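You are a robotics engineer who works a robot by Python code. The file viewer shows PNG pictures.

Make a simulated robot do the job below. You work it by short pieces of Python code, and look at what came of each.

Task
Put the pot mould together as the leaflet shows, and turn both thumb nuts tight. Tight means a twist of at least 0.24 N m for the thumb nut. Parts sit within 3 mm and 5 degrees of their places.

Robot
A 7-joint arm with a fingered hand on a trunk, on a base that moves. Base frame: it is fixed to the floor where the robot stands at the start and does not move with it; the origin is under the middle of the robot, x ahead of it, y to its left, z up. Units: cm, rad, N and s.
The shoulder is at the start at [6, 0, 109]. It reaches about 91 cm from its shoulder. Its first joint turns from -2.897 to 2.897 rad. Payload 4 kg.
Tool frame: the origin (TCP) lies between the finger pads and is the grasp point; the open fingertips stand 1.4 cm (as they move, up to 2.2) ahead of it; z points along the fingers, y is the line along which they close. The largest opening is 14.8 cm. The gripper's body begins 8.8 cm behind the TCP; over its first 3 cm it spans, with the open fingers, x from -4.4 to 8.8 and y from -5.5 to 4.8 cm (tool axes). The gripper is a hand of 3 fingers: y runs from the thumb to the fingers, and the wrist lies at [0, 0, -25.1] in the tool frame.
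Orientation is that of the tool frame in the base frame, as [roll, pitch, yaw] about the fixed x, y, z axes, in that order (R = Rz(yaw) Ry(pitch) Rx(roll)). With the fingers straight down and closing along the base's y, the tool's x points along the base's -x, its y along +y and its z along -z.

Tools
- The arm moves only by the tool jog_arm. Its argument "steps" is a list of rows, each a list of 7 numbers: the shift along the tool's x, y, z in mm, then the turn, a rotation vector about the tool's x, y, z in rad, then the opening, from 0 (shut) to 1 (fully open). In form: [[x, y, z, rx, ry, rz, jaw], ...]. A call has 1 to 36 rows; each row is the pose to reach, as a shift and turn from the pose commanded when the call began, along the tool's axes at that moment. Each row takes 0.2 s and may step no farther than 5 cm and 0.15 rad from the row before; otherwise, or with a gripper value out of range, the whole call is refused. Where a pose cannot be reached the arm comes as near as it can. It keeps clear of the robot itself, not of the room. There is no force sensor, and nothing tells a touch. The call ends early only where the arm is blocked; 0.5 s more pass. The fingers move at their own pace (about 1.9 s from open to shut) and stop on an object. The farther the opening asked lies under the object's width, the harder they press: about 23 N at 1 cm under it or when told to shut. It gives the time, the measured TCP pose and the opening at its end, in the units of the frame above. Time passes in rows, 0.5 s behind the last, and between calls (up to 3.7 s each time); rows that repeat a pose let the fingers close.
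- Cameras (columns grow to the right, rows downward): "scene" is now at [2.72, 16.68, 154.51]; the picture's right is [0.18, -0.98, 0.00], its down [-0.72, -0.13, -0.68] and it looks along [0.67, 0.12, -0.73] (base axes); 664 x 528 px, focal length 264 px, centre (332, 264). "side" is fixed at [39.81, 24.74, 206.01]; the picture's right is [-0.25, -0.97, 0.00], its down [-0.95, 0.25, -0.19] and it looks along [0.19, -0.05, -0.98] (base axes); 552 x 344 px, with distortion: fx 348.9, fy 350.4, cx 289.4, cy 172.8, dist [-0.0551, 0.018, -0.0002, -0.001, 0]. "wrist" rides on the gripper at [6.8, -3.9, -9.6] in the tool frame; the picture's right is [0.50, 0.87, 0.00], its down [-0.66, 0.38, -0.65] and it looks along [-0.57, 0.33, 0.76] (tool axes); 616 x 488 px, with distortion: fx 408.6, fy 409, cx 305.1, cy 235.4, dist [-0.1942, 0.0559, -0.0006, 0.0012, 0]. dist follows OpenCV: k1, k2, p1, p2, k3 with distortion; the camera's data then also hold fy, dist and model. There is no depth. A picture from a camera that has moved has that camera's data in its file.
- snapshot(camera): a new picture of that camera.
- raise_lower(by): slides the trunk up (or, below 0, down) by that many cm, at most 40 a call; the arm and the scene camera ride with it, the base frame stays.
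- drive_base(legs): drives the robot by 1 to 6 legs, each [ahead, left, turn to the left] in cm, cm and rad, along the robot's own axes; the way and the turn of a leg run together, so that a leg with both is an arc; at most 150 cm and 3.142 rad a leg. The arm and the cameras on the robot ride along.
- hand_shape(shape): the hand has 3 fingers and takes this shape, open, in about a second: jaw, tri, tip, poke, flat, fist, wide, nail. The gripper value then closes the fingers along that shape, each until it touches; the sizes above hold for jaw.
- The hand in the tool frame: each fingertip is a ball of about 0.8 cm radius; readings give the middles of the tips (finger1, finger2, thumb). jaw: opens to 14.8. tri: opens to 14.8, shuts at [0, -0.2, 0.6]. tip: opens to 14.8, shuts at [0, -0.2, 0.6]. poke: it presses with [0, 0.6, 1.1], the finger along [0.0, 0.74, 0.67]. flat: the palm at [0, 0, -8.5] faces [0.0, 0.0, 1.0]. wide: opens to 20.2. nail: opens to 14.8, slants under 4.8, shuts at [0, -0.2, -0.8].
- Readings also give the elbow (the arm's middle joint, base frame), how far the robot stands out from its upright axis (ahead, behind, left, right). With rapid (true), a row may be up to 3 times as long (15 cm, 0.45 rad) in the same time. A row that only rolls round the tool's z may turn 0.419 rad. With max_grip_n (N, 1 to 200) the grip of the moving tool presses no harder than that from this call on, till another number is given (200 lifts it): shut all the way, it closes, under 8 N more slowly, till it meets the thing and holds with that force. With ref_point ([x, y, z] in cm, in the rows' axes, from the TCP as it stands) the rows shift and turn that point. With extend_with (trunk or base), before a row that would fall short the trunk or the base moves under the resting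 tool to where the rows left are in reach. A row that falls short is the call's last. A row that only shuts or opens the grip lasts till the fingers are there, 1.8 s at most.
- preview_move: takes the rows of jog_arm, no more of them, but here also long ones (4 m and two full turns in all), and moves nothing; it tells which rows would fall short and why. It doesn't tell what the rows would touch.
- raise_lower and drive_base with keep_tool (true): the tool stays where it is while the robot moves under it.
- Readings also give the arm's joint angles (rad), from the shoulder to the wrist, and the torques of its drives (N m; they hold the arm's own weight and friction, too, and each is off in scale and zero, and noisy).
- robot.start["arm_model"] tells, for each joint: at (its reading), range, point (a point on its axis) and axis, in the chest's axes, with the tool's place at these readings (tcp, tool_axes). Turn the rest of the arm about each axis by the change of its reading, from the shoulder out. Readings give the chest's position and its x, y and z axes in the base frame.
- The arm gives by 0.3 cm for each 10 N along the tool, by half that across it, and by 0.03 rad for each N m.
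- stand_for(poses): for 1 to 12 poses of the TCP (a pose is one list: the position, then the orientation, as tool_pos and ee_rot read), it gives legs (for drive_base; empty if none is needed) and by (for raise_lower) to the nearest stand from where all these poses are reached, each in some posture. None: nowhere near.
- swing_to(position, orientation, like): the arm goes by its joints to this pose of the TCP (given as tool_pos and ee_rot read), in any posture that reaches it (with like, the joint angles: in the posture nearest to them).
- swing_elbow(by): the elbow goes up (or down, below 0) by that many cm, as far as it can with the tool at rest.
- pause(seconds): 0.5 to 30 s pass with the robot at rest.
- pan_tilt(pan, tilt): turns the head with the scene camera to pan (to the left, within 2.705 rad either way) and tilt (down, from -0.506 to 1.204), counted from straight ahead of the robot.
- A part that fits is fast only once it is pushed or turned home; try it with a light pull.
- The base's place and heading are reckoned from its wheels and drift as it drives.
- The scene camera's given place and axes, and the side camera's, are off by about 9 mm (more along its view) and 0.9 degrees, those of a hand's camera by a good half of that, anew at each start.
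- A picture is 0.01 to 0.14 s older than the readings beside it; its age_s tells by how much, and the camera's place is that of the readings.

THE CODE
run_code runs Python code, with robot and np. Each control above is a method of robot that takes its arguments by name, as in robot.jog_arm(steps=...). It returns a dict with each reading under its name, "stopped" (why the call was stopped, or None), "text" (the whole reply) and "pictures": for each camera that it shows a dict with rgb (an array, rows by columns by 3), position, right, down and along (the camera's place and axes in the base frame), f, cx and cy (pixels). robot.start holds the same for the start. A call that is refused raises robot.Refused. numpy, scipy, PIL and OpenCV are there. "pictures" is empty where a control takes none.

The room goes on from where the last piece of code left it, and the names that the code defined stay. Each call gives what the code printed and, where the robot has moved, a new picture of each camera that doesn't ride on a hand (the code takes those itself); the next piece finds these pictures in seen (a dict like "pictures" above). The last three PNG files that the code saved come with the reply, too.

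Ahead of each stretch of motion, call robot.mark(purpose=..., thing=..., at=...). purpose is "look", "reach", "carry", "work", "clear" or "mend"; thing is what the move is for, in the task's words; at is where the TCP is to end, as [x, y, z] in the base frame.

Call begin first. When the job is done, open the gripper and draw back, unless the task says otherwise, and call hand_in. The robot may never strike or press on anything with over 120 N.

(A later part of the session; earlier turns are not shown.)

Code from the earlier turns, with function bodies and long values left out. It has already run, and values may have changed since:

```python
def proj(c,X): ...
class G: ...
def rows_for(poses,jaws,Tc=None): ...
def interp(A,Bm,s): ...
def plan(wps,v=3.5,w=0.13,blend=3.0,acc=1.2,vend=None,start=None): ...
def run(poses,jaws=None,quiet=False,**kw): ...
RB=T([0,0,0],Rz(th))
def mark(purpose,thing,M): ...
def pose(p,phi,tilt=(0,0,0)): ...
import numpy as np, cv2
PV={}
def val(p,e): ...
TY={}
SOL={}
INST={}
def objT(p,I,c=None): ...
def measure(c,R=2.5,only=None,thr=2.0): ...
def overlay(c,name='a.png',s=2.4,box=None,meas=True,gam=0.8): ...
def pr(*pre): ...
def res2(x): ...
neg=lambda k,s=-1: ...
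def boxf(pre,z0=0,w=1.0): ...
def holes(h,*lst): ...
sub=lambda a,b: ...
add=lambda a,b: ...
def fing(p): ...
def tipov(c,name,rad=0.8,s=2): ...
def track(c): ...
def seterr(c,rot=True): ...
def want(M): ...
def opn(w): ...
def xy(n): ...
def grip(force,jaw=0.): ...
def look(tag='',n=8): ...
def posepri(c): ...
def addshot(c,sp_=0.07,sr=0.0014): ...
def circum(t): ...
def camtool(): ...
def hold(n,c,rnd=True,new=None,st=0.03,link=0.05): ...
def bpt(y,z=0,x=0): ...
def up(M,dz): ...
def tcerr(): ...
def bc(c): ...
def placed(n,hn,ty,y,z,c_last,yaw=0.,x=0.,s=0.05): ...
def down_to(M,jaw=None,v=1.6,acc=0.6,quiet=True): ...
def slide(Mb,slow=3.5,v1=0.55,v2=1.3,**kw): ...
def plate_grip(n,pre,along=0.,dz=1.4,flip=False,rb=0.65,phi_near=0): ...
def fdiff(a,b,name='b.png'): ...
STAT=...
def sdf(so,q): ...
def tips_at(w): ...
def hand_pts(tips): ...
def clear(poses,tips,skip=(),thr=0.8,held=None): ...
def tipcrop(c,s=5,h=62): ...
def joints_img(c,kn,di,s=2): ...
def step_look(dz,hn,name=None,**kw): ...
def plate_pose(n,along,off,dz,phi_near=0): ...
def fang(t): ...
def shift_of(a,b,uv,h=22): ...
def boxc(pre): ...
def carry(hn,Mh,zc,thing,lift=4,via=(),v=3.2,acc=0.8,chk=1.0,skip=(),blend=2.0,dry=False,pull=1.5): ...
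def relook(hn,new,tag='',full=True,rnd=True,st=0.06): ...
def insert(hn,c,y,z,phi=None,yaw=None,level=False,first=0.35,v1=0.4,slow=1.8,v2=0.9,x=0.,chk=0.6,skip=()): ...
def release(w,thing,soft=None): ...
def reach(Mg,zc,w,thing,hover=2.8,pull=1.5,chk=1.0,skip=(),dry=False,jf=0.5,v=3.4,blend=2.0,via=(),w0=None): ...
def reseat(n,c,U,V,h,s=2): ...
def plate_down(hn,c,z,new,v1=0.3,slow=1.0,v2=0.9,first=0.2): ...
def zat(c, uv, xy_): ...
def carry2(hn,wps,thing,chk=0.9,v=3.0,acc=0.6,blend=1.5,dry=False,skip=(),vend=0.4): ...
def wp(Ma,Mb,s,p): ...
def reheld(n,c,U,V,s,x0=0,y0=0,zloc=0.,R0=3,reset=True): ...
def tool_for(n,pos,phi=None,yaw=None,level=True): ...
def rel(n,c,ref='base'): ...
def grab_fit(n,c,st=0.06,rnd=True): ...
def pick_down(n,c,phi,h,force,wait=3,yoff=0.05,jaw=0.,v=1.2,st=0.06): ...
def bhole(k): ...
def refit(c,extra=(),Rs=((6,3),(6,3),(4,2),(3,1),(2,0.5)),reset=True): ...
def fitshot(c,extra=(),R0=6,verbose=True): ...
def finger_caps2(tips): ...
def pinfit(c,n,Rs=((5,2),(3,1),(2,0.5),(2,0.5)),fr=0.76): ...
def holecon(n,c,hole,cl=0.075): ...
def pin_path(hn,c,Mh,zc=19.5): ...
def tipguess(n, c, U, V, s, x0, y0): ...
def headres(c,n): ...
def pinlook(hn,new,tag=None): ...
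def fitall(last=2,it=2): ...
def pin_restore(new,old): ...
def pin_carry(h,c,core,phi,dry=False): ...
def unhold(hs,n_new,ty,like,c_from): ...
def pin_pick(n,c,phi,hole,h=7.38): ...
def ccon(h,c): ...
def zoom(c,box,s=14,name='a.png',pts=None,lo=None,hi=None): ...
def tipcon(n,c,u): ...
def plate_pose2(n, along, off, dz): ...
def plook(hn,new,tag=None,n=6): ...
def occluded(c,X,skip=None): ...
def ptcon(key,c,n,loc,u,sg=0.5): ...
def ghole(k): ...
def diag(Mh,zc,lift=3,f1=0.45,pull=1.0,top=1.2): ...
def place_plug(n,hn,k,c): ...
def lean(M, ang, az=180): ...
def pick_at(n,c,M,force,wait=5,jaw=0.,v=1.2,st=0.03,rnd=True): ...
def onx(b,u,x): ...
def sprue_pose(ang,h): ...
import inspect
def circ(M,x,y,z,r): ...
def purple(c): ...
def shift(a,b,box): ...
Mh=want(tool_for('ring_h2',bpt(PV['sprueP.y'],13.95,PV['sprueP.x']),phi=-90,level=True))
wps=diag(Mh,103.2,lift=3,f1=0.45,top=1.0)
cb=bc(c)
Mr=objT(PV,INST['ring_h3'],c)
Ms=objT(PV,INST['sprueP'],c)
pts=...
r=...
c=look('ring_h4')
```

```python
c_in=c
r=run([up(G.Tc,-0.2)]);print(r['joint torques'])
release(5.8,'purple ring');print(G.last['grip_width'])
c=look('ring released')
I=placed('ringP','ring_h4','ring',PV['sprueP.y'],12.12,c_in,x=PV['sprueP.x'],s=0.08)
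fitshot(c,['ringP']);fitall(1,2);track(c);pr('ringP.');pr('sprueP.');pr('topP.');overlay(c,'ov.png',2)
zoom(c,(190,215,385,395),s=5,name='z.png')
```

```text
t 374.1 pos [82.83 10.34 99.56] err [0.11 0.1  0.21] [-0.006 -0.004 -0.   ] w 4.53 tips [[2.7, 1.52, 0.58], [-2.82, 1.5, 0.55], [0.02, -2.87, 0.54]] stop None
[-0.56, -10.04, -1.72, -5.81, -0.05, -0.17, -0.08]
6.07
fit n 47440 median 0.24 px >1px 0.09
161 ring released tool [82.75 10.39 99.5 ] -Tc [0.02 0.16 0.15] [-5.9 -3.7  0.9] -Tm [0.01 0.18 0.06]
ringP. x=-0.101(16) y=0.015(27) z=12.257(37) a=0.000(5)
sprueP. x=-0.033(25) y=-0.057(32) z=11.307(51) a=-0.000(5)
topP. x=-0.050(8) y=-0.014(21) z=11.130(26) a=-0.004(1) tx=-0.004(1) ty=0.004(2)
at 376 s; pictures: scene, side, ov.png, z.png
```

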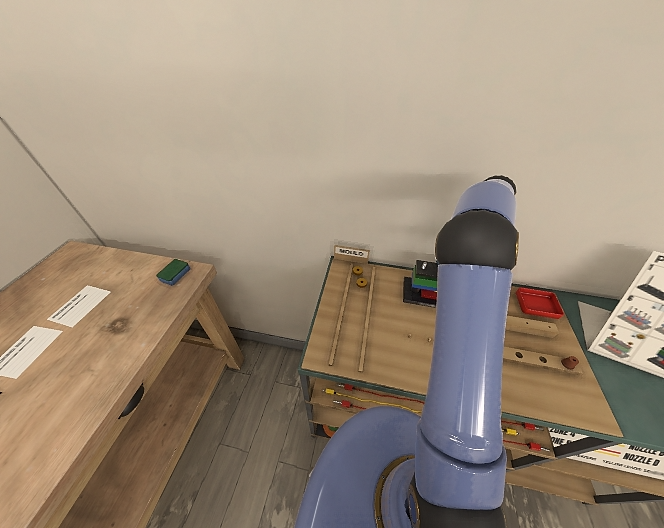

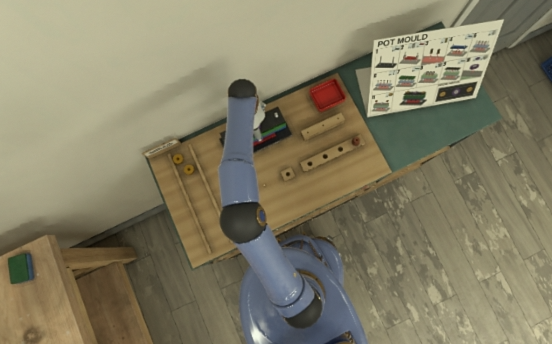

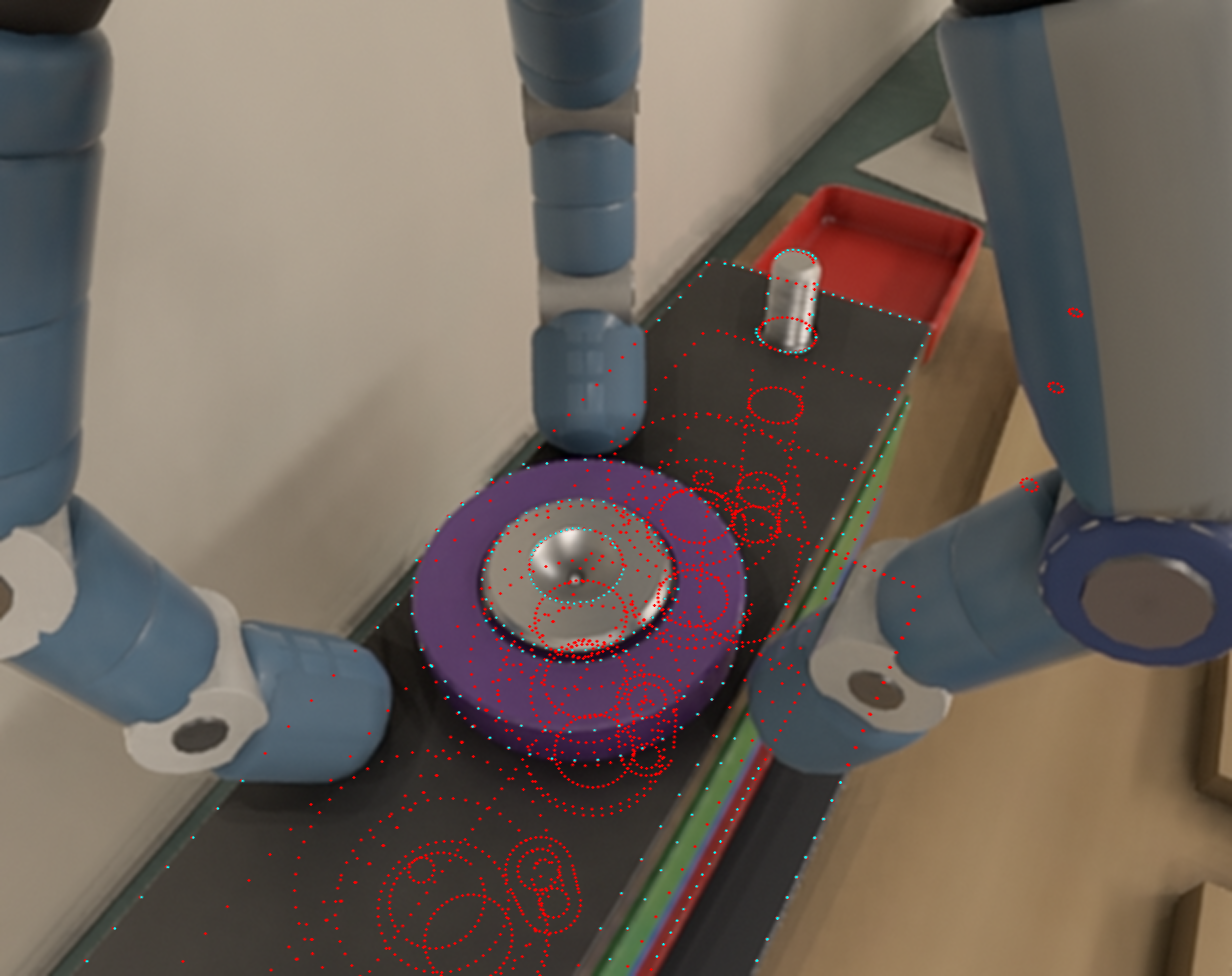

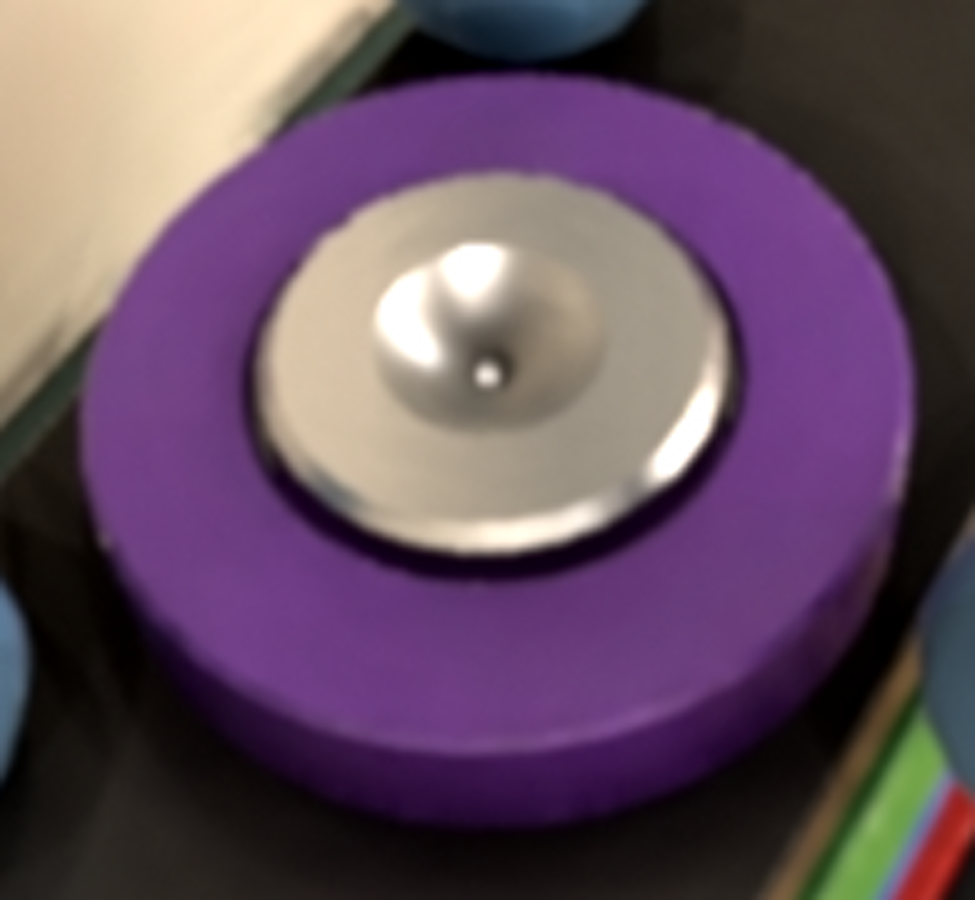

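```python
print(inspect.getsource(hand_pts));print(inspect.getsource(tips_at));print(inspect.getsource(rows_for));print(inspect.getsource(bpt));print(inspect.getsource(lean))
print(TY['base']);print(SOL['base']);print(SOL['nut']);print(STAT,G.wall)
print({k:round(float(v),3) for k,v in PV.items() if '_' in k and not k.startswith('s') and '.' not in k})
print({k:round(float(v),3) for k,v in PV.items() if k.startswith('rail') or k.startswith('base')})
print([(I['name'],I['ty']) for I in INST.values() if I['to']>=10**9])
```

```text
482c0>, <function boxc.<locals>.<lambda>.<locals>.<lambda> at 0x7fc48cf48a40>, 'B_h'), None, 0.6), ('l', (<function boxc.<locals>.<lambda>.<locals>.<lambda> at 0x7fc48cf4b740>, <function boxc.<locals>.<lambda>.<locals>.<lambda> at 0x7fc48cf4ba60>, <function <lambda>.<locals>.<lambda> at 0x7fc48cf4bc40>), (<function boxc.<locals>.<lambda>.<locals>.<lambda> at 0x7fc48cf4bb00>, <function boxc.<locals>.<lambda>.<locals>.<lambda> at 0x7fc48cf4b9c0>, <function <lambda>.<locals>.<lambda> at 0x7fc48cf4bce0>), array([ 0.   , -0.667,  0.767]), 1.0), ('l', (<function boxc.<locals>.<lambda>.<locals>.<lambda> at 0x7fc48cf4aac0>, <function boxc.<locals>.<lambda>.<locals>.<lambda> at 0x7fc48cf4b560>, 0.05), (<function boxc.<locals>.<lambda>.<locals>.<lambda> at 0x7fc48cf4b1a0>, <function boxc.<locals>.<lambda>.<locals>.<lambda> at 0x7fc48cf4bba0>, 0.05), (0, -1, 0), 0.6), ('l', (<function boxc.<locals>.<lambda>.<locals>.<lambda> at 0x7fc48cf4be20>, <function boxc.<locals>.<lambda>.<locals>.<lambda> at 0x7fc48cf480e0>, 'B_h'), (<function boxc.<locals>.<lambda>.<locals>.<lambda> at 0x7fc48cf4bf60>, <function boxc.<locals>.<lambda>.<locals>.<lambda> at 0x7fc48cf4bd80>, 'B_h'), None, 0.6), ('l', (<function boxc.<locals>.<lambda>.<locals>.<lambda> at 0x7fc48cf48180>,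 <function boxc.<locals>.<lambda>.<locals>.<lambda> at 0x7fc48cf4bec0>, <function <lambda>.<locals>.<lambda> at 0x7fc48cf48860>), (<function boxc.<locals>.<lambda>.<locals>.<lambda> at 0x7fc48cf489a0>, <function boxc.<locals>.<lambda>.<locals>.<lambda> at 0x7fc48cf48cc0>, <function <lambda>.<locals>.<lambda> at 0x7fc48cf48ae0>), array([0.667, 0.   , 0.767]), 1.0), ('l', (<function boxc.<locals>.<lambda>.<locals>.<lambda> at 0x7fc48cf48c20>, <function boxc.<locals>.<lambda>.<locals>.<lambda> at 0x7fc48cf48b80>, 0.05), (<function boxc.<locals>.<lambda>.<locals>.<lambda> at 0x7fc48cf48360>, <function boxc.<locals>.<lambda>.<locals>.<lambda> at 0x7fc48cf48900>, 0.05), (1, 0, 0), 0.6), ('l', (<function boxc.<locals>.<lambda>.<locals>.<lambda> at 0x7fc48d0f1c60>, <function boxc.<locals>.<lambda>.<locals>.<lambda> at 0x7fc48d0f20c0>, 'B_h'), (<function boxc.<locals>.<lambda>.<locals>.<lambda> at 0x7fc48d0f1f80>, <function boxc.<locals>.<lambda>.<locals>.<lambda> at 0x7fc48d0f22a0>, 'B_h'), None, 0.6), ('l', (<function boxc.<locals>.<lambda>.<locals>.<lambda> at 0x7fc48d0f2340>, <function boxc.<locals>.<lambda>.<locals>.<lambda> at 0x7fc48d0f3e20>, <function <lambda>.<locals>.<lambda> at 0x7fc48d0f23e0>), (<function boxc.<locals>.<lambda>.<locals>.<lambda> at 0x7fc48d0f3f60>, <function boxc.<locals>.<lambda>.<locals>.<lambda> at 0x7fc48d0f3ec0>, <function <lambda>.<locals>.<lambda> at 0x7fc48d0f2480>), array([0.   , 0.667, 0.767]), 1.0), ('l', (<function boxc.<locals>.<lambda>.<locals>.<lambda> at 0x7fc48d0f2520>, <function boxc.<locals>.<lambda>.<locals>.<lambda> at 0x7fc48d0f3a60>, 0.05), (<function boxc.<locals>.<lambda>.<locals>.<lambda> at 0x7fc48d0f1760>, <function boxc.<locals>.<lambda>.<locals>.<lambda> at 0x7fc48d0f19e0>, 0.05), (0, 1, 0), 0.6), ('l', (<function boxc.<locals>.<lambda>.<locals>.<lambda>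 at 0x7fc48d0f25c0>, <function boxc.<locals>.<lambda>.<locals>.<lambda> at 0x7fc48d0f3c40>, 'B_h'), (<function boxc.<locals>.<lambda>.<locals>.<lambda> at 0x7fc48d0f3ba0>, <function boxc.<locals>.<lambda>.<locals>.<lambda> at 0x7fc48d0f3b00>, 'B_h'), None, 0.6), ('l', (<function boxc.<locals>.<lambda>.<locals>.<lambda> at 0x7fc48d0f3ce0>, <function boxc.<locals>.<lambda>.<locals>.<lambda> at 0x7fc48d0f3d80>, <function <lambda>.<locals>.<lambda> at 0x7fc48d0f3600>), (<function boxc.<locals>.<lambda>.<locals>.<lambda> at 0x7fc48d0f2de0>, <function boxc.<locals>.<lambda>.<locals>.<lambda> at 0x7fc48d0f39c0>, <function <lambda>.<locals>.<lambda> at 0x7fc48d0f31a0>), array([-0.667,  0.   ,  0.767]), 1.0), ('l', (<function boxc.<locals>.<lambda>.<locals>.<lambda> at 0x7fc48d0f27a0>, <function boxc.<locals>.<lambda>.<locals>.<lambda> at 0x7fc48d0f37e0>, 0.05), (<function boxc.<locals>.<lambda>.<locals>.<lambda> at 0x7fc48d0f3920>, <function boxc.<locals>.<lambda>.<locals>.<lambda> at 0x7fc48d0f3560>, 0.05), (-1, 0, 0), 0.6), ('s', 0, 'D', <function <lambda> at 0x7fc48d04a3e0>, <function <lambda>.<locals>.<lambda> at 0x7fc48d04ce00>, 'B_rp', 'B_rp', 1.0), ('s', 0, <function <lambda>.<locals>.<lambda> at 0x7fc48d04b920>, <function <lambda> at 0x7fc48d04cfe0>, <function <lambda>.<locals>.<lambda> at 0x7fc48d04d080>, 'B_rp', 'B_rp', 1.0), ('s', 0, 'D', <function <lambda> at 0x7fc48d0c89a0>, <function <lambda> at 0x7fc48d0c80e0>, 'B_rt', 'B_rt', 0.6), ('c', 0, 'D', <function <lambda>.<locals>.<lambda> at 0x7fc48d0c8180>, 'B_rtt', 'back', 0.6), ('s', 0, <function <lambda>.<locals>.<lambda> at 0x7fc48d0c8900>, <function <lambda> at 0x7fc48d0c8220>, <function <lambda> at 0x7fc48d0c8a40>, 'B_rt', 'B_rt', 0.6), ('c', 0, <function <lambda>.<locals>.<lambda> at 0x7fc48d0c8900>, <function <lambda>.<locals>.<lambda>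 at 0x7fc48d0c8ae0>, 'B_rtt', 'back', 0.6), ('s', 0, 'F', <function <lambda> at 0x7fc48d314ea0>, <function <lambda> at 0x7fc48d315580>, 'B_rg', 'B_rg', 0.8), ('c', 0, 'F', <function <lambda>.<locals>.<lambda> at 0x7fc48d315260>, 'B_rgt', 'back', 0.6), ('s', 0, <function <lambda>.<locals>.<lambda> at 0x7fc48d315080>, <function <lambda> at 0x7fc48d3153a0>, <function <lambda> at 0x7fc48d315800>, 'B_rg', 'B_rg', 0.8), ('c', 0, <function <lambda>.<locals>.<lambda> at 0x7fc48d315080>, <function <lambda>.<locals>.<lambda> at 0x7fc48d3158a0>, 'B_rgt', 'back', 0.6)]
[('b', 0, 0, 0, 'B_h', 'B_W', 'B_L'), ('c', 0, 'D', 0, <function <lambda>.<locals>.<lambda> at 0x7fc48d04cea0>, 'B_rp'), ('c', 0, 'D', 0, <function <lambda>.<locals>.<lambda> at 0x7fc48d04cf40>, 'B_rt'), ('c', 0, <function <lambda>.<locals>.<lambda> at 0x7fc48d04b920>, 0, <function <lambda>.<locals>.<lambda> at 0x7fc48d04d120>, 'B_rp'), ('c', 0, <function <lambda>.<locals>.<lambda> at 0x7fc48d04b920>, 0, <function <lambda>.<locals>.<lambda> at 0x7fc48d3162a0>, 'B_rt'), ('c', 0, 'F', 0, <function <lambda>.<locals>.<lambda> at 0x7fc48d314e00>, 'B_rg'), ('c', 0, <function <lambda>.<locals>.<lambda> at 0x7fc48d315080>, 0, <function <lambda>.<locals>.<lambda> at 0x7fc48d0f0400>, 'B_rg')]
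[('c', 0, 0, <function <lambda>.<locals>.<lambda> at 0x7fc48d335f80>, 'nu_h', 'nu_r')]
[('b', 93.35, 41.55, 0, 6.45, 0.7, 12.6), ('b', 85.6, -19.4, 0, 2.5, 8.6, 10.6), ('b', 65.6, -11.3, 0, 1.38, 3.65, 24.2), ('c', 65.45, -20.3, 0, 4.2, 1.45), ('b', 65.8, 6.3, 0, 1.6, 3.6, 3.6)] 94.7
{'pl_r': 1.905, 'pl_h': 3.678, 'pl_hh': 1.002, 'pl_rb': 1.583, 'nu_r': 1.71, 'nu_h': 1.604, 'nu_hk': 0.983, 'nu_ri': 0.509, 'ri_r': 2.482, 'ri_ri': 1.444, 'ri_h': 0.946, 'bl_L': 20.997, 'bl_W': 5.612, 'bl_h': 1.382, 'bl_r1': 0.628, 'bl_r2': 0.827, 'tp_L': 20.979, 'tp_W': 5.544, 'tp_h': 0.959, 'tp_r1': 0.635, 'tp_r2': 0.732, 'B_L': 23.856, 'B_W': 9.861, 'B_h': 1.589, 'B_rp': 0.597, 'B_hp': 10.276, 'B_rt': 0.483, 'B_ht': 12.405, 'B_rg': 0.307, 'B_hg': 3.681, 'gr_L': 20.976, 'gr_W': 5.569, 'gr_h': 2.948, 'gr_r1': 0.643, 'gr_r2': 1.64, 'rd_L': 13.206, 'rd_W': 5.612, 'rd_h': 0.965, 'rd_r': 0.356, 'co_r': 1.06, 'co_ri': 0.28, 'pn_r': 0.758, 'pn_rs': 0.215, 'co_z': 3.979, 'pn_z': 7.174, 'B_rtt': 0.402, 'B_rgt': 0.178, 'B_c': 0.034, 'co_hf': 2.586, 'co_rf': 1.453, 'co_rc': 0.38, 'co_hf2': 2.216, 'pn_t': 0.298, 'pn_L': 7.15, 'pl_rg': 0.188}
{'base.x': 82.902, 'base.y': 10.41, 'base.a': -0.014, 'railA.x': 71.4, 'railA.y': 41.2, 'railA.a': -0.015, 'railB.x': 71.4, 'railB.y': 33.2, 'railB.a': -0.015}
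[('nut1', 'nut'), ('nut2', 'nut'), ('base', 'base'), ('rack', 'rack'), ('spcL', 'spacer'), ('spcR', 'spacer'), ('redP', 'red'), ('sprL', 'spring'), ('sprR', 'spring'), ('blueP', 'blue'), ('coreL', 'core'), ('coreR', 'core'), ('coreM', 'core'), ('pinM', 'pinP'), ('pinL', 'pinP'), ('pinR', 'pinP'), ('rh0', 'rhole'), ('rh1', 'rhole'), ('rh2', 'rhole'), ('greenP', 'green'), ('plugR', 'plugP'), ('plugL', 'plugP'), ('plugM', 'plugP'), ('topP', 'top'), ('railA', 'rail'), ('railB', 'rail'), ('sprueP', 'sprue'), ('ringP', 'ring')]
at 376 s; pictures: none, as the robot has not moved
```

```python
print(PV['D'],PV['zt'],[val(PV,e) for e in SOL['rail'][0][1:]])
for n in ('nut2','nut1'):
    print(n,xy(n))
for phi in (40,50,60,70,80):
    print(phi,end=' ');M=pose([*xy('nut2'),PV['zt']+1.65],phi);clear([up(M,2),M],tips_at(4.3),thr=0.6,skip=('nut2',))
```

```text
8.496355117579816 85.9855674939647 [0, 0, 0, 0.68, 40, 0.9]
nut2 [82.645 36.319]
nut1 [87.837 38.277]
40 clear {'f1tip-table': '0.25@80%', 'f2tip-table': '0.25@80%', 'thtip-railB': '-0.09@80%', 'thtip-table': '0.25@80%', 'th-railB': '0.20@80%'}
50 clear {'f1tip-table': '0.25@80%', 'f2tip-railA': '0.60@80%', 'f2tip-table': '0.25@80%', 'f2-railA': '0.53@80%', 'thtip-railB': '0.24@80%', 'thtip-table': '0.25@80%', 'th-railB': '0.38@80%'}
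60 clear {'f1tip-railB': '0.58@80%', 'f1tip-table': '0.25@80%', 'f2tip-railA': '0.56@80%', 'f2tip-table': '0.25@80%', 'f2-railA': '0.50@80%', 'thtip-table': '0.25@80%'}
70 clear {'f1tip-railB': '0.18@80%', 'f1tip-table': '0.25@80%', 'f1-railB': '0.34@80%', 'f2tip-table': '0.25@80%', 'f2-railA': '0.54@80%', 'thtip-table': '0.25@80%'}
80 clear {'f1tip-railB': '-0.14@80%', 'f1tip-table': '0.25@80%', 'f1-railB': '0.18@80%', 'f2tip-table': '0.25@80%', 'thtip-table': '0.25@80%', 'th-nut1': '0.50@80%'}
at 376 s; pictures: none, as the robot has not moved
```

```python
out=[]
for Tc_,r_ in G.log:
    rx=r_['robot x, y, heading'];pb=RB[:3,:3].T@np.array([rx[0],rx[1],0])
    camaz=np.degrees(np.arctan2(*( (Tc_[:3,:3]@[6.8,-3.9,0])[[1,0]])))
    out.append((round(camaz),round(pb[0]+r_['stands out'][0]-Tc_[0,3],1),round(Tc_[0,3],1),r_['grip_width']))
seen_=set()
for o in sorted(out):
    if (o[0]//10) not in seen_: seen_.add(o[0]//10);print(o)
Mg=pose([*xy('nut2'),PV['zt']+1.65],60)
tcerr();reach(want(Mg),104.0,4.3,'thumb nut',hover=2.4,jf=0.6,dry=True,chk=0.9)
print(G.last["joints allow a turn about the tool's z of"],G.last['joint angles'])
print(robot.start['arm_model'])
```

```text
(-160, np.float64(5.2), np.float64(75.6), 1.18)
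(-135, np.float64(4.9), np.float64(82.9), 2.22)
(90, np.float64(5.9), np.float64(82.8), 3.48)
(102, np.float64(5.0), np.float64(67.7), 1.05)
(119, np.float64(4.5), np.float64(59.3), 6.41)
(120, np.float64(3.7), np.float64(82.8), 2.68)
(150, np.float64(5.8), np.float64(55.8), 3.47)
(179, np.float64(7.5), np.float64(58.3), 8.66)
(180, np.float64(5.6), np.float64(75.8), 1.29)
clear {'f1tip-topP': '-0.04@0%', 'f1tip-ringP': '0.23@0%', 'f1-topP': '0.55@0%', 'f1-ringP': '0.38@0%', 'f2tip-plugR': '0.83@0%', 'f2tip-plugR1': '0.90@0%', 'f2tip-topP': '-0.14@0%', 'f2tip-ringP': '0.55@0%', 'f2-topP': '0.43@0%', 'f2-ringP': '0.68@0%', 'thtip-topP': '0.40@0%', 'thtip-ringP': '0.48@0%', 'th-ringP': '0.62@0%'}
clear {'f1tip-nut2': '0.51@98%', 'f1tip-railB': '0.49@98%', 'f1tip-table': '0.22@98%', 'f1-nut2': '0.67@98%', 'f1-railB': '0.54@98%', 'f1-table': '0.80@98%', 'f2tip-nut2': '0.36@98%', 'f2tip-railA': '0.63@98%', 'f2tip-table': '0.22@98%', 'f2-nut2': '0.52@98%', 'f2-railA': '0.53@98%', 'f2-table': '0.80@98%', 'thtip-nut2': '0.45@98%', 'thtip-base2': '0.72@34%', 'thtip-railB': '0.56@98%', 'thtip-table': '0.22@98%', 'th-nut2': '0.61@98%', 'th-railB': '0.60@98%', 'th-table': '0.80@98%'}
[3.84, -3.316] [-0.164, 0.728, -0.597, 1.304, 0.422, 1.215, -0.449]
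{'at': [-0.44506, -0.06859, -0.10786, 1.70344, -0.0075, 1.50622, -1.23308], 'range': [[-2.86234, 2.86234], [-1.46608, 2.05949], [-2.56563, 2.56563], [0.03491, 2.56563], [-2.86234, 2.86234], [-2.00713, 2.00713], [-3.00197, 3.00197]], 'point': [[6.0, -0.01, -16.17], [6.0, -0.01, 0.02], [5.37, -0.31, 10.09], [7.36, 0.2, 33.85], [17.33, 3.67, 36.83], [38.04, 10.95, 35.41], [38.04, 10.95, 28.41]], 'axis': [[0.0, 0.0001, -1.0], [-0.4305, 0.9026, 0.0001], [-0.0618, -0.0296, 0.9977], [-0.331, 0.9436, 0.0075], [0.9415, 0.3308, -0.0644], [-0.3314, 0.9435, 0.0], [0.0001, 0.0001, -1.0]], 'slides': [False, False, False, False, False, False, False], 'tcp': [38.04, 10.95, 10.34], 'tool_axes': [[-1.0, -0.0001, -0.0001], [-0.0001, 1.0, 0.0001], [0.0001, 0.0001, -1.0]]}
at 376 s; pictures: none, as the robot has not moved
```

```python
Mg=want(pose([*xy('nut2'),PV['zt']+1.65],60))
def reach2(Mg,zc,w,thing,hover=2.4,jf=1.2,chk=0.9,dry=False,wrot=0.148,fm=0.5,skip=()):
    A=G.Tc.copy();d=Mg[:3,3]-A[:3,3];d[2]=0;L=np.linalg.norm(d)
    M0=up(A,2.0);M1=interp(A,Mg,0.12);M1[2,3]=zc-0.8;M1b=interp(A,Mg,fm);M1b[2,3]=zc
    M2=interp(A,Mg,0.93);M2[2,3]=Mg[2,3]+hover+5
    M3=up(Mg,hover+1.5)
    poses,pg=plan([M0,M1,M1b,M2,M3,up(Mg,hover)],v=3.4,w=wrot,acc=0.8,vend=0.6,blend=1.5);k=int((pg<jf).sum())
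    clear(poses[1:k+1],tips_at(G.jaw*14.8),thr=chk,skip=skip);clear(poses[k:],tips_at(w),thr=chk,skip=skip)
    rr=np.array(rows_for(poses,[0]*len(poses)));print(len(poses),'rows')
    if dry: return poses
    mark('reach',thing,Mg);run(poses,[G.jaw if p<jf else opn(w) for p in pg])
ps=reach2(Mg,104.0,4.3,'thumb nut',dry=True,chk=1.5,wrot=0.14)
print(np.array([[*p[:3,3],np.degrees(np.arctan2(p[1,0],p[0,0]))] for p in ps]).round(1))
```

```text
clear {'f1tip-ringP': '1.32@0%', 'f2tip-ringP': '1.13@0%', 'thtip-ringP': '1.21@0%'}
clear {'f1tip-nut2': '1.44@98%', 'f2tip-nut2': '1.35@98%', 'f2tip-sprueP': '1.36@0%', 'f2tip-ringP': '1.48@0%', 'thtip-nut2': '1.41@98%'}
24 rows
[[  82.7   10.2  100.1   89.7]
 [  82.7   10.5  101.4   91.2]
 [  82.7   11.5  102.1   96.8]
 [  82.7   12.7  102.8  104.2]
 [  82.7   14.1  103.3  112.1]
 [  82.7   15.5  103.4  120. ]
 [  82.7   16.8  103.5  127.9]
 [  82.7   18.2  103.6  135.8]
 [  82.7   19.6  103.7  143.6]
 [  82.7   20.9  103.8  151.5]
 [  82.7   22.3  103.9  159.4]
 [  82.7   23.7  103.6  167.3]
 [  82.7   25.   102.6  175.2]
 [  82.7   26.4  101.5 -176.9]
 [  82.7   27.8  100.4 -169. ]
 [  82.6   29.1   99.3 -161.1]
 [  82.6   30.5   98.2 -153.3]
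 [  82.6   31.8   97.1 -145.4]
 [  82.6   33.2   96.  -137.5]
 [  82.6   34.4   94.8 -130.5]
 [  82.6   35.4   93.2 -125. ]
 [  82.6   36.    91.7 -120.8]
 [  82.6   36.2   90.6 -120. ]
 [  82.6   36.2   90.  -120. ]]
at 376 s; pictures: none, as the robot has not moved
```

```python
reach2(Mg,103.8,4.3,'thumb nut',chk=1.1,wrot=0.145,fm=0.48)
print(G.last['joint angles'],G.last["joints allow a turn about the tool's z of"])
c=look('nut2 hover');fitshot(c);fitall(1,2);track(c);pr('nut2');pr('nu_');overlay(c,'ov.png',2)
```

```text
clear {'f2tip-ringP': '1.10@0%'}
clear {}
24 rows
 t 380.9 pos [82.71 36.33 90.05] err [0.1  0.1  0.05] [ 0.    -0.002 -0.003] w 4.31 tips [[2.62, 1.51, 0.65], [-2.49, 1.48, 0.66], [-0.05, -2.95, 0.64]] stop None
[-0.307, 0.82, -0.04, 1.316, 0.035, 1.005, -2.354] [5.934, -1.222]
fit n 47556 median 0.24 px >1px 0.09
162 nut2 hover tool [82.68 36.43 90.13] -Tc [0.07 0.2  0.12] [-1.5 -0.9 -1.1] -Tm [-0.03  0.1   0.08]
nut2 .x=82.649(11) .y=36.317(10) .a=0.009(92)
nu_ r=1.710(4) h=1.603(7) hk=0.983(9) ri=0.511(2)
at 381 s; pictures: scene, side, ov.png
```

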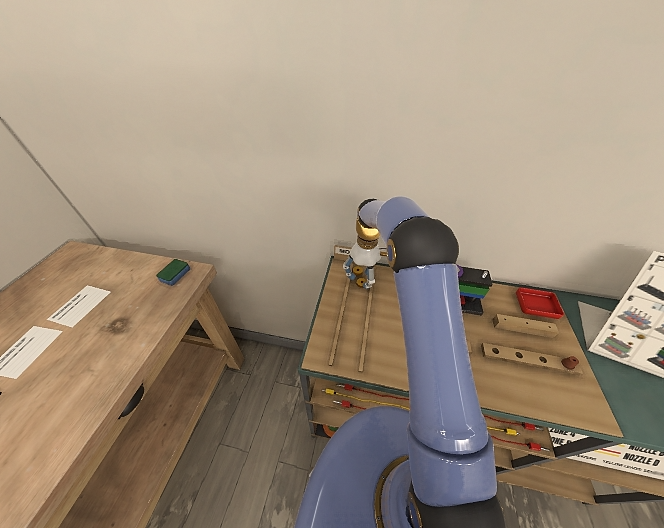

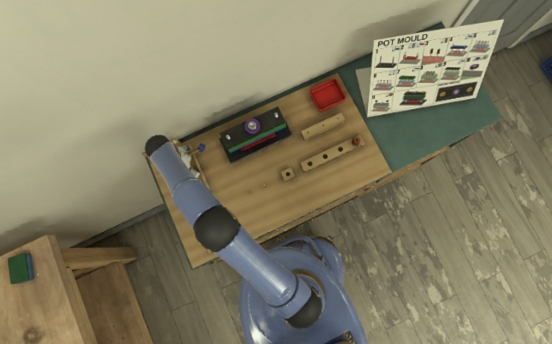

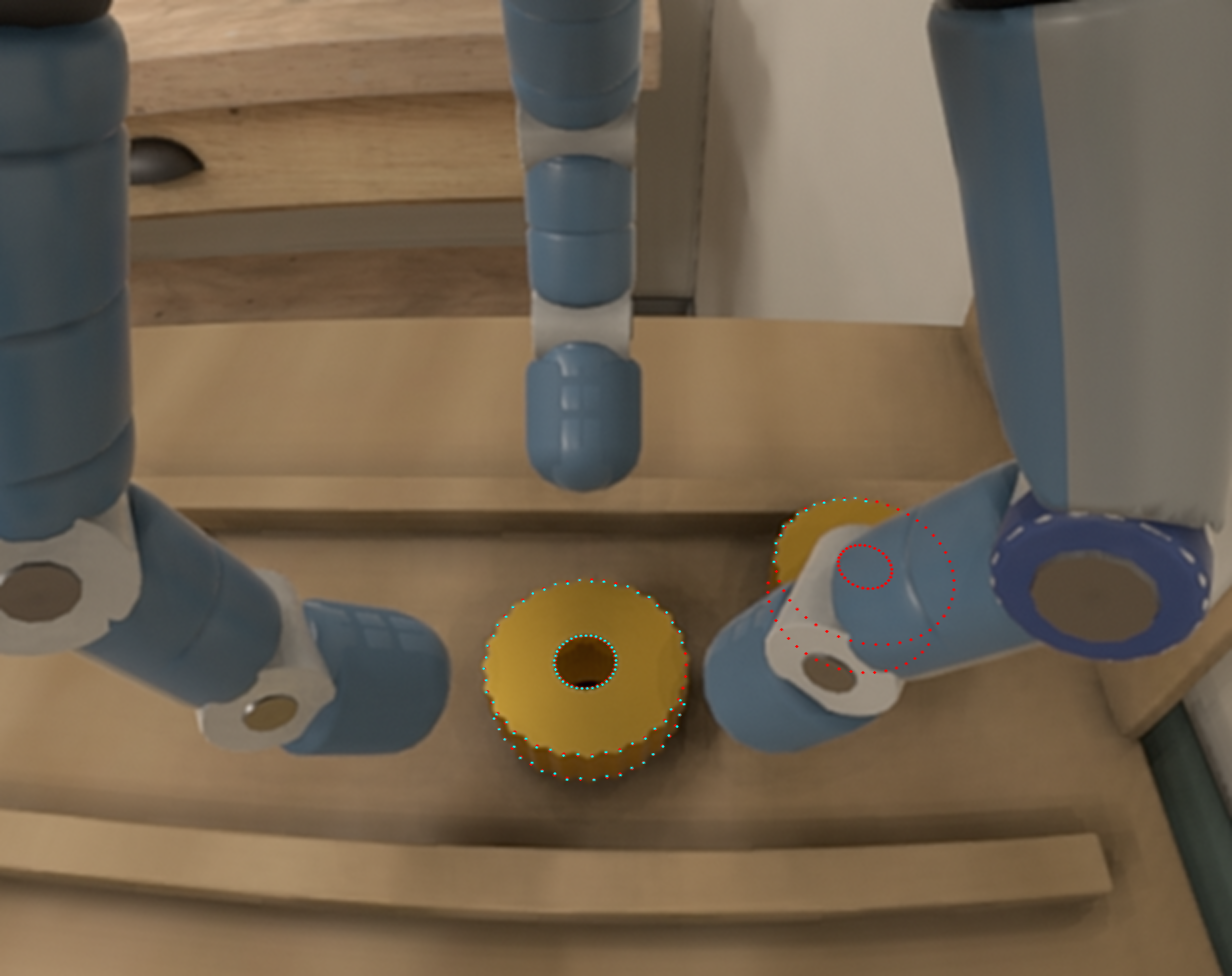

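```python
c=pick_down('nut2',c,60,1.63,10,wait=5,yoff=0.0,st=0.03);track(c);print(c['r']['joint torques']);overlay(c,'ov.png',2)
```

```text
t 383.7 pos [82.63 36.17 87.42] err [ 0.05  0.05 -0.07] [-0.001  0.001 -0.003] w 2.92 tips [[2.08, 1.07, 0.64], [-1.98, 1.05, 0.52], [-0.06, -2.19, 0.59]] stop None
nut2_h. x=-0.026(33) y=0.043(27) z=-1.462(34) a=-1.029(100) tx=0.008(13) ty=-0.008(13)
163 nut2 grip tool [82.66 36.24 87.48] -Tc [ 0.08  0.12 -0.01] [-0.3  0.5 -1.9] -Tm [0.03 0.06 0.06]
[-0.29, -14.02, -0.09, -8.42, -0.14, -0.13, -0.08]
at 384 s; pictures: scene, side, ov.png
```

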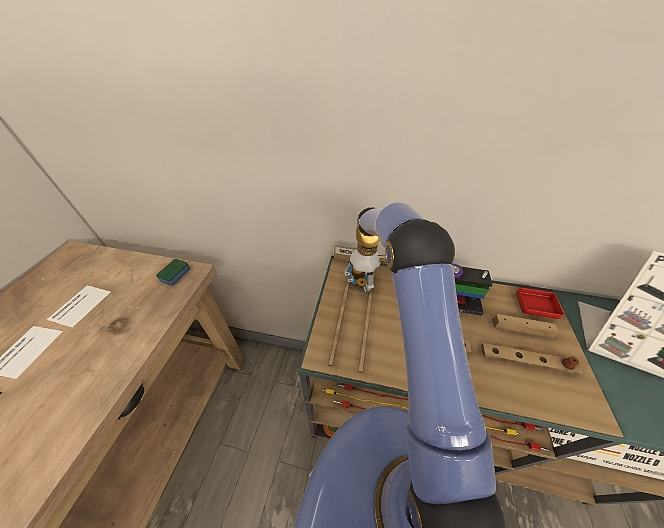

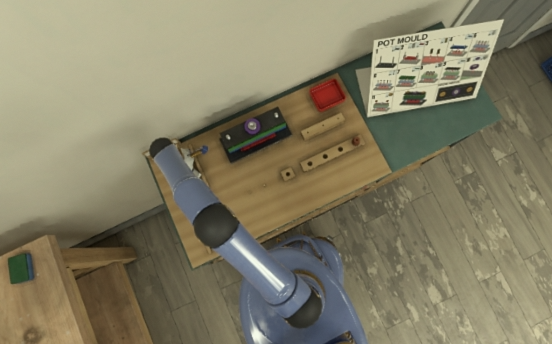

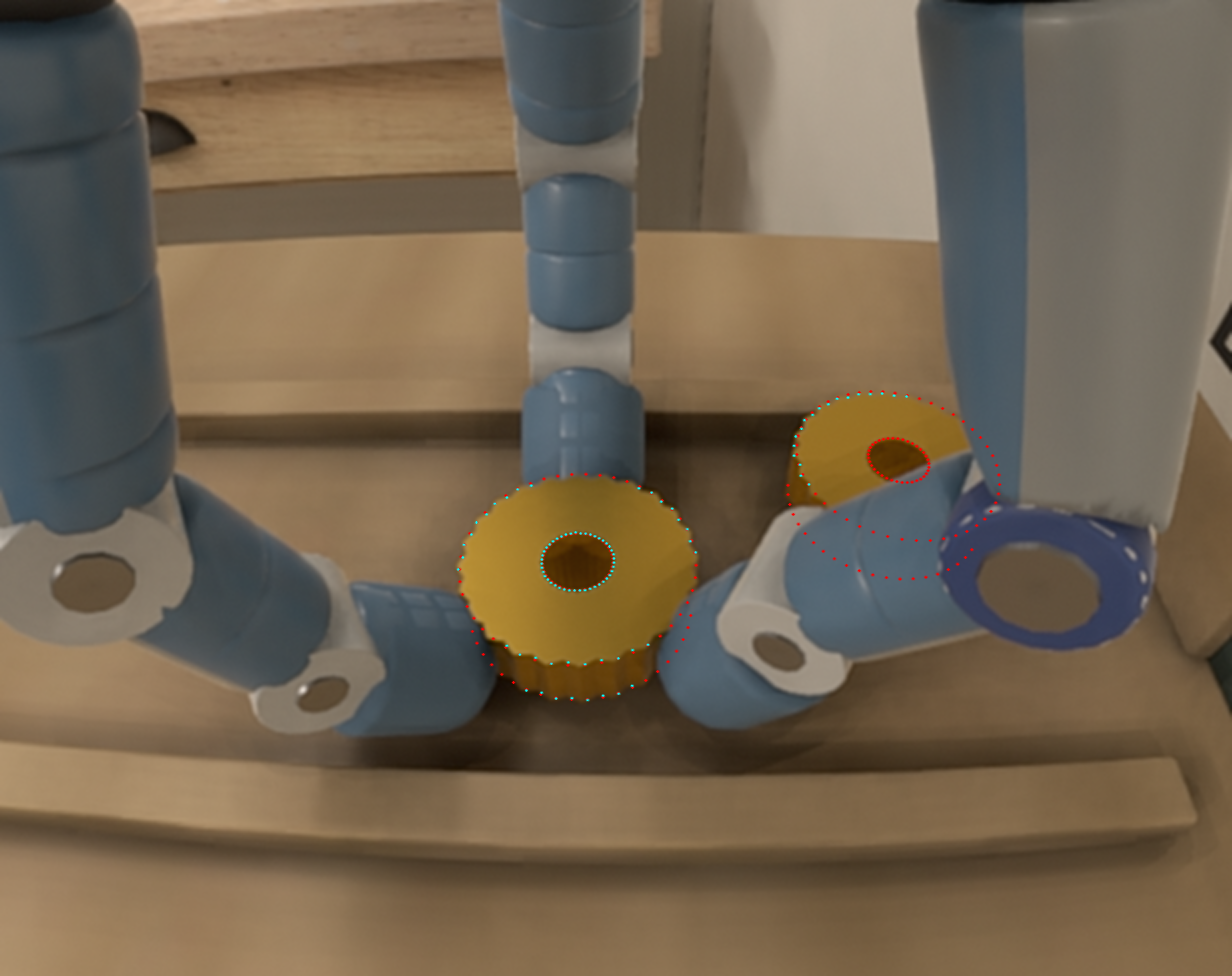

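```python
tcerr()
ZT=PV['B_h']+PV['B_ht'];print('post top',ZT)
Mh=want(tool_for('nut2_h',bpt(-PV['D'],ZT+0.65,0),phi=42,level=False));print(Mh.round(3))
A=G.Tc.copy();M1=interp(A,Mh,0.3);M1[2,3]=102.6;M1b=interp(A,Mh,0.5);M1b[2,3]=103.9
M2=Mh.copy();M2[1,3]+=1.0;M2[2,3]=104.0
wps=[up(A,3),M1,M1b,M2,up(Mh,1.0),Mh]
carry2('nut2_h',wps,'thumb nut',dry=True,chk=1.3)
poses,_=plan(wps,v=3.0,acc=0.6,vend=0.4,blend=1.5)
pv=robot.preview_move(steps=rows_for(poses,[0]*len(poses)));print(pv['text'][:600])
```

```text
post top 13.99447210061388
[[ -0.743  -0.669   0.     82.802]
 [ -0.669   0.743   0.      1.817]
 [  0.      0.     -1.    102.06 ]
 [  0.      0.      0.      1.   ]]
clear {}
every row is in reach
fingertips at the last pose, as now bent (base frame): [[78.6, 17.9, 101.5], [80.9, 21.0, 101.5], [82.5, 17.5, 101.5]]
at 384 s; pictures: scene, side
```

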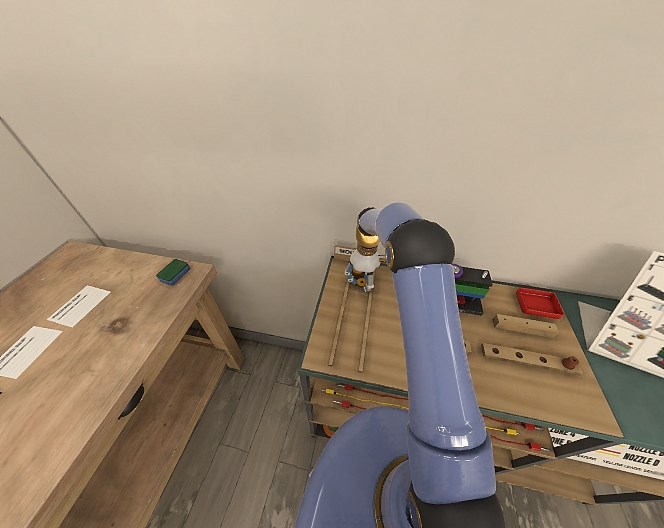

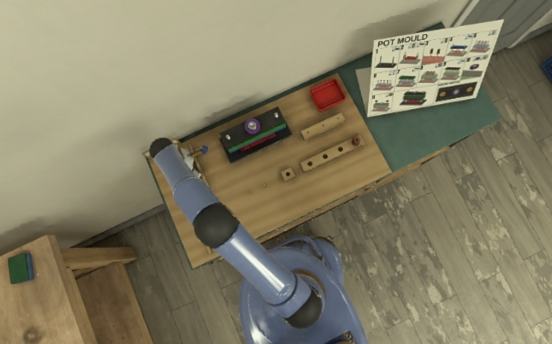

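```python
wps=[up(A,3),M1,M1b,M2,up(Mh,1.0),Mh]
M1b[2,3]=103.6;M2[2,3]=103.6
carry2('nut2_h',wps,'thumb nut',chk=1.0)
print(G.last['joint angles'],G.last["joints allow a turn about the tool's z of"],G.last['joint torques'])
c=look('nut2_h2');hold('nut2_h',c,new='nut2_h2',st=0.03);fitshot(c,['nut2_h2']);track(c);pr('nut2_h2.');rel('nut2_h2',c);overlay(c,'ov.png',2)
```

```text
clear {}
 t 388.1 pos [ 82.92   2.05 101.99] err [ 0.12  0.23 -0.07] [-0.003 -0.002  0.002] w 2.89 tips [[1.93, 1.07, 0.42], [-1.98, 1.05, 0.52], [-0.06, -2.19, 0.59]] stop None
[0.258, 0.731, -0.134, 1.098, 0.091, 1.316, -2.69] [6.109, -0.349] [-0.48, -13.9, -0.49, -9.26, -0.22, -0.21, -0.07]
164 nut2_h2 tool [ 82.92   2.   102.04] -Tc [ 0.12  0.18 -0.02] [-1.8 -2.2  4.6] -Tm [-0.   -0.05  0.05]
nut2_h2. x=0.005(38) y=0.052(30) z=-1.440(40) a=-1.029(100) tx=0.021(13) ty=-0.007(14)
nut2_h2 in base [ 0.104 -8.369 14.612] anchor  rot [0.019 0.007] yaw -0.2776
at 388 s; pictures: scene, side, ov.png
```

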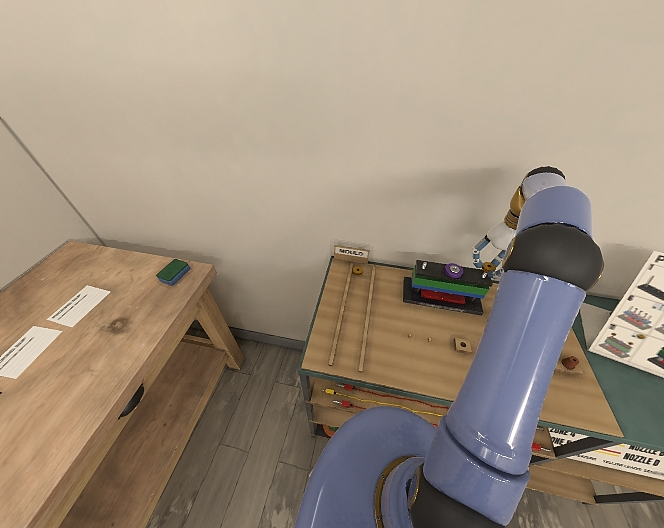

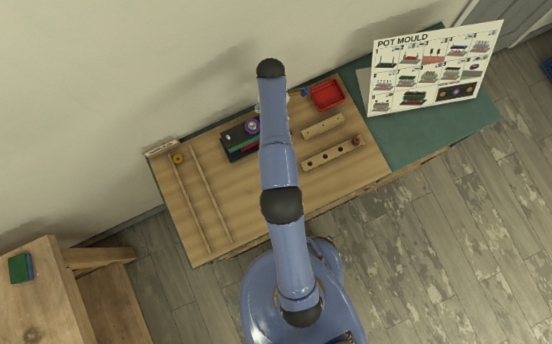

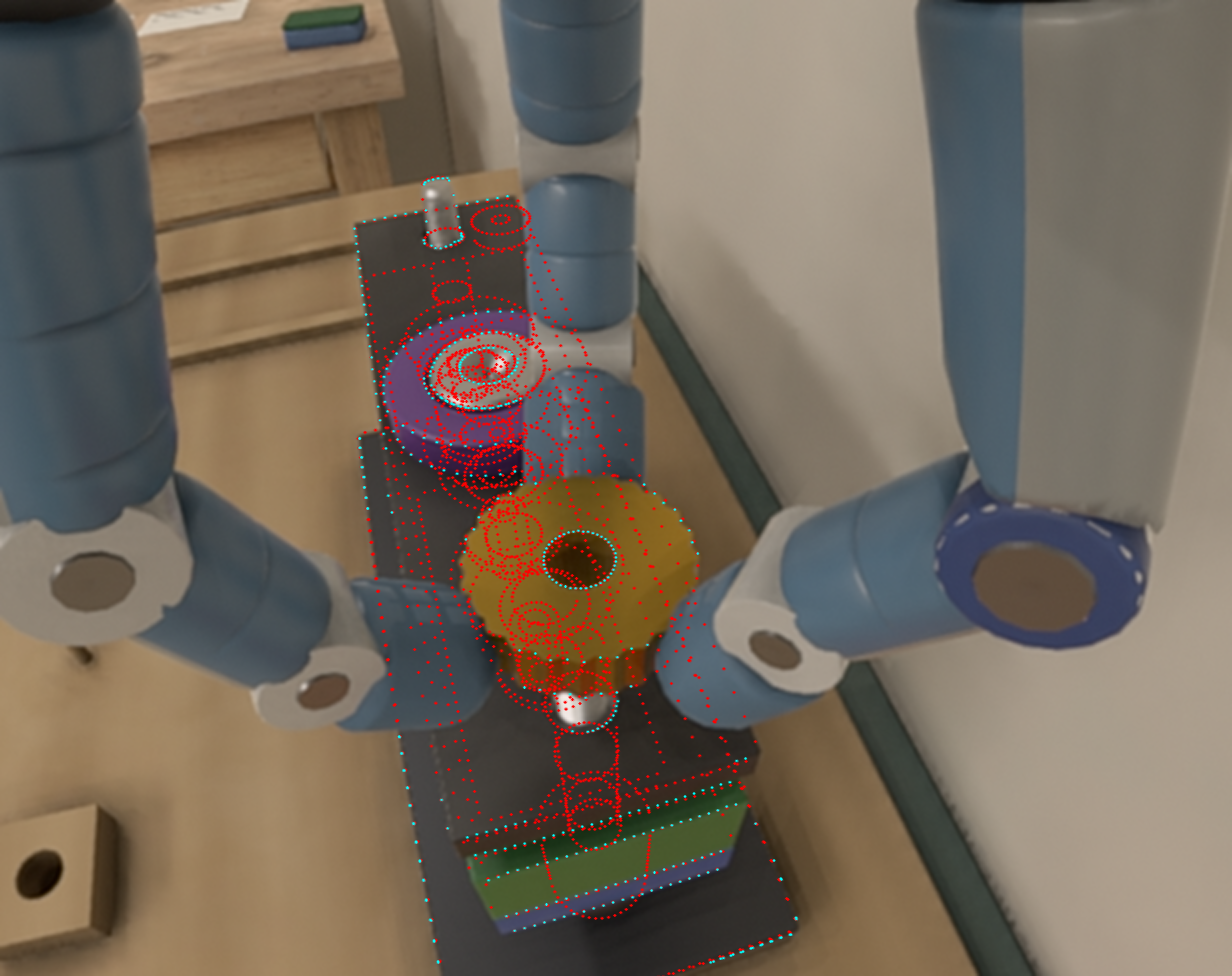

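```python
for n in ['spcL','spcR','sprL','sprR','coreL','coreR','coreM','pinM','pinL','pinR','plugR','plugL','plugM']:
    INST[n]['to']=153
c['skip']={'nut1','redP'}
for s_ in G.shots[154:]: measure(s_,2)
refit(c,['nut2_h2'],Rs=((4,2),(3,1),(2,0.5)),reset=False);fitall(1,3);track(c);pr('nut2_h2.');pr('topP.');pr('ringP.');pr('sprueP.');pr('B_');pr('tp_');pr('base.');print(PV['D']);rel('nut2_h2',c)
overlay(c,'ov.png',4,box=(170,220,420,470))
zoom(c,(220,230,360,380),s=7,name='z.png')
```

```text
fit n 48095 median 0.24 px >1px 0.09
164 nut2_h2 tool [ 82.92   2.   102.04] -Tc [ 0.12  0.18 -0.02] [-1.4 -2.2  4.7] -Tm [ 0.   -0.05  0.05]
nut2_h2. x=0.000(39) y=0.051(31) z=-1.441(51) a=-1.028(100) tx=0.021(14) ty=-0.003(14)
topP. x=-0.056(6) y=0.002(12) z=11.153(23) a=-0.003(1) tx=-0.003(1) ty=0.005(2)
ringP. x=-0.085(9) y=0.005(15) z=12.233(18) a=0.000(5)
sprueP. x=-0.011(10) y=-0.071(14) z=11.273(22) a=0.000(5)
B_ L=23.851(7) W=9.852(5) h=1.588(4) rp=0.597(1) hp=10.277(298) rt=0.484(3) ht=12.407(7) rg=0.307(6) hg=3.683(16) rtt=0.401(6) rgt=0.177(9) c=0.028(3)
tp_ L=20.979(12) W=5.538(6) h=0.955(21) r1=0.637(3) r2=0.732(2)
base. x=82.904(6) y=10.408(6) a=-0.014(0)
8.49579258874622
nut2_h2 in base [ 0.103 -8.374 14.609] anchor  rot [0.016 0.009] yaw -0.2769
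at 388 s; pictures: ov.png, z.png
```

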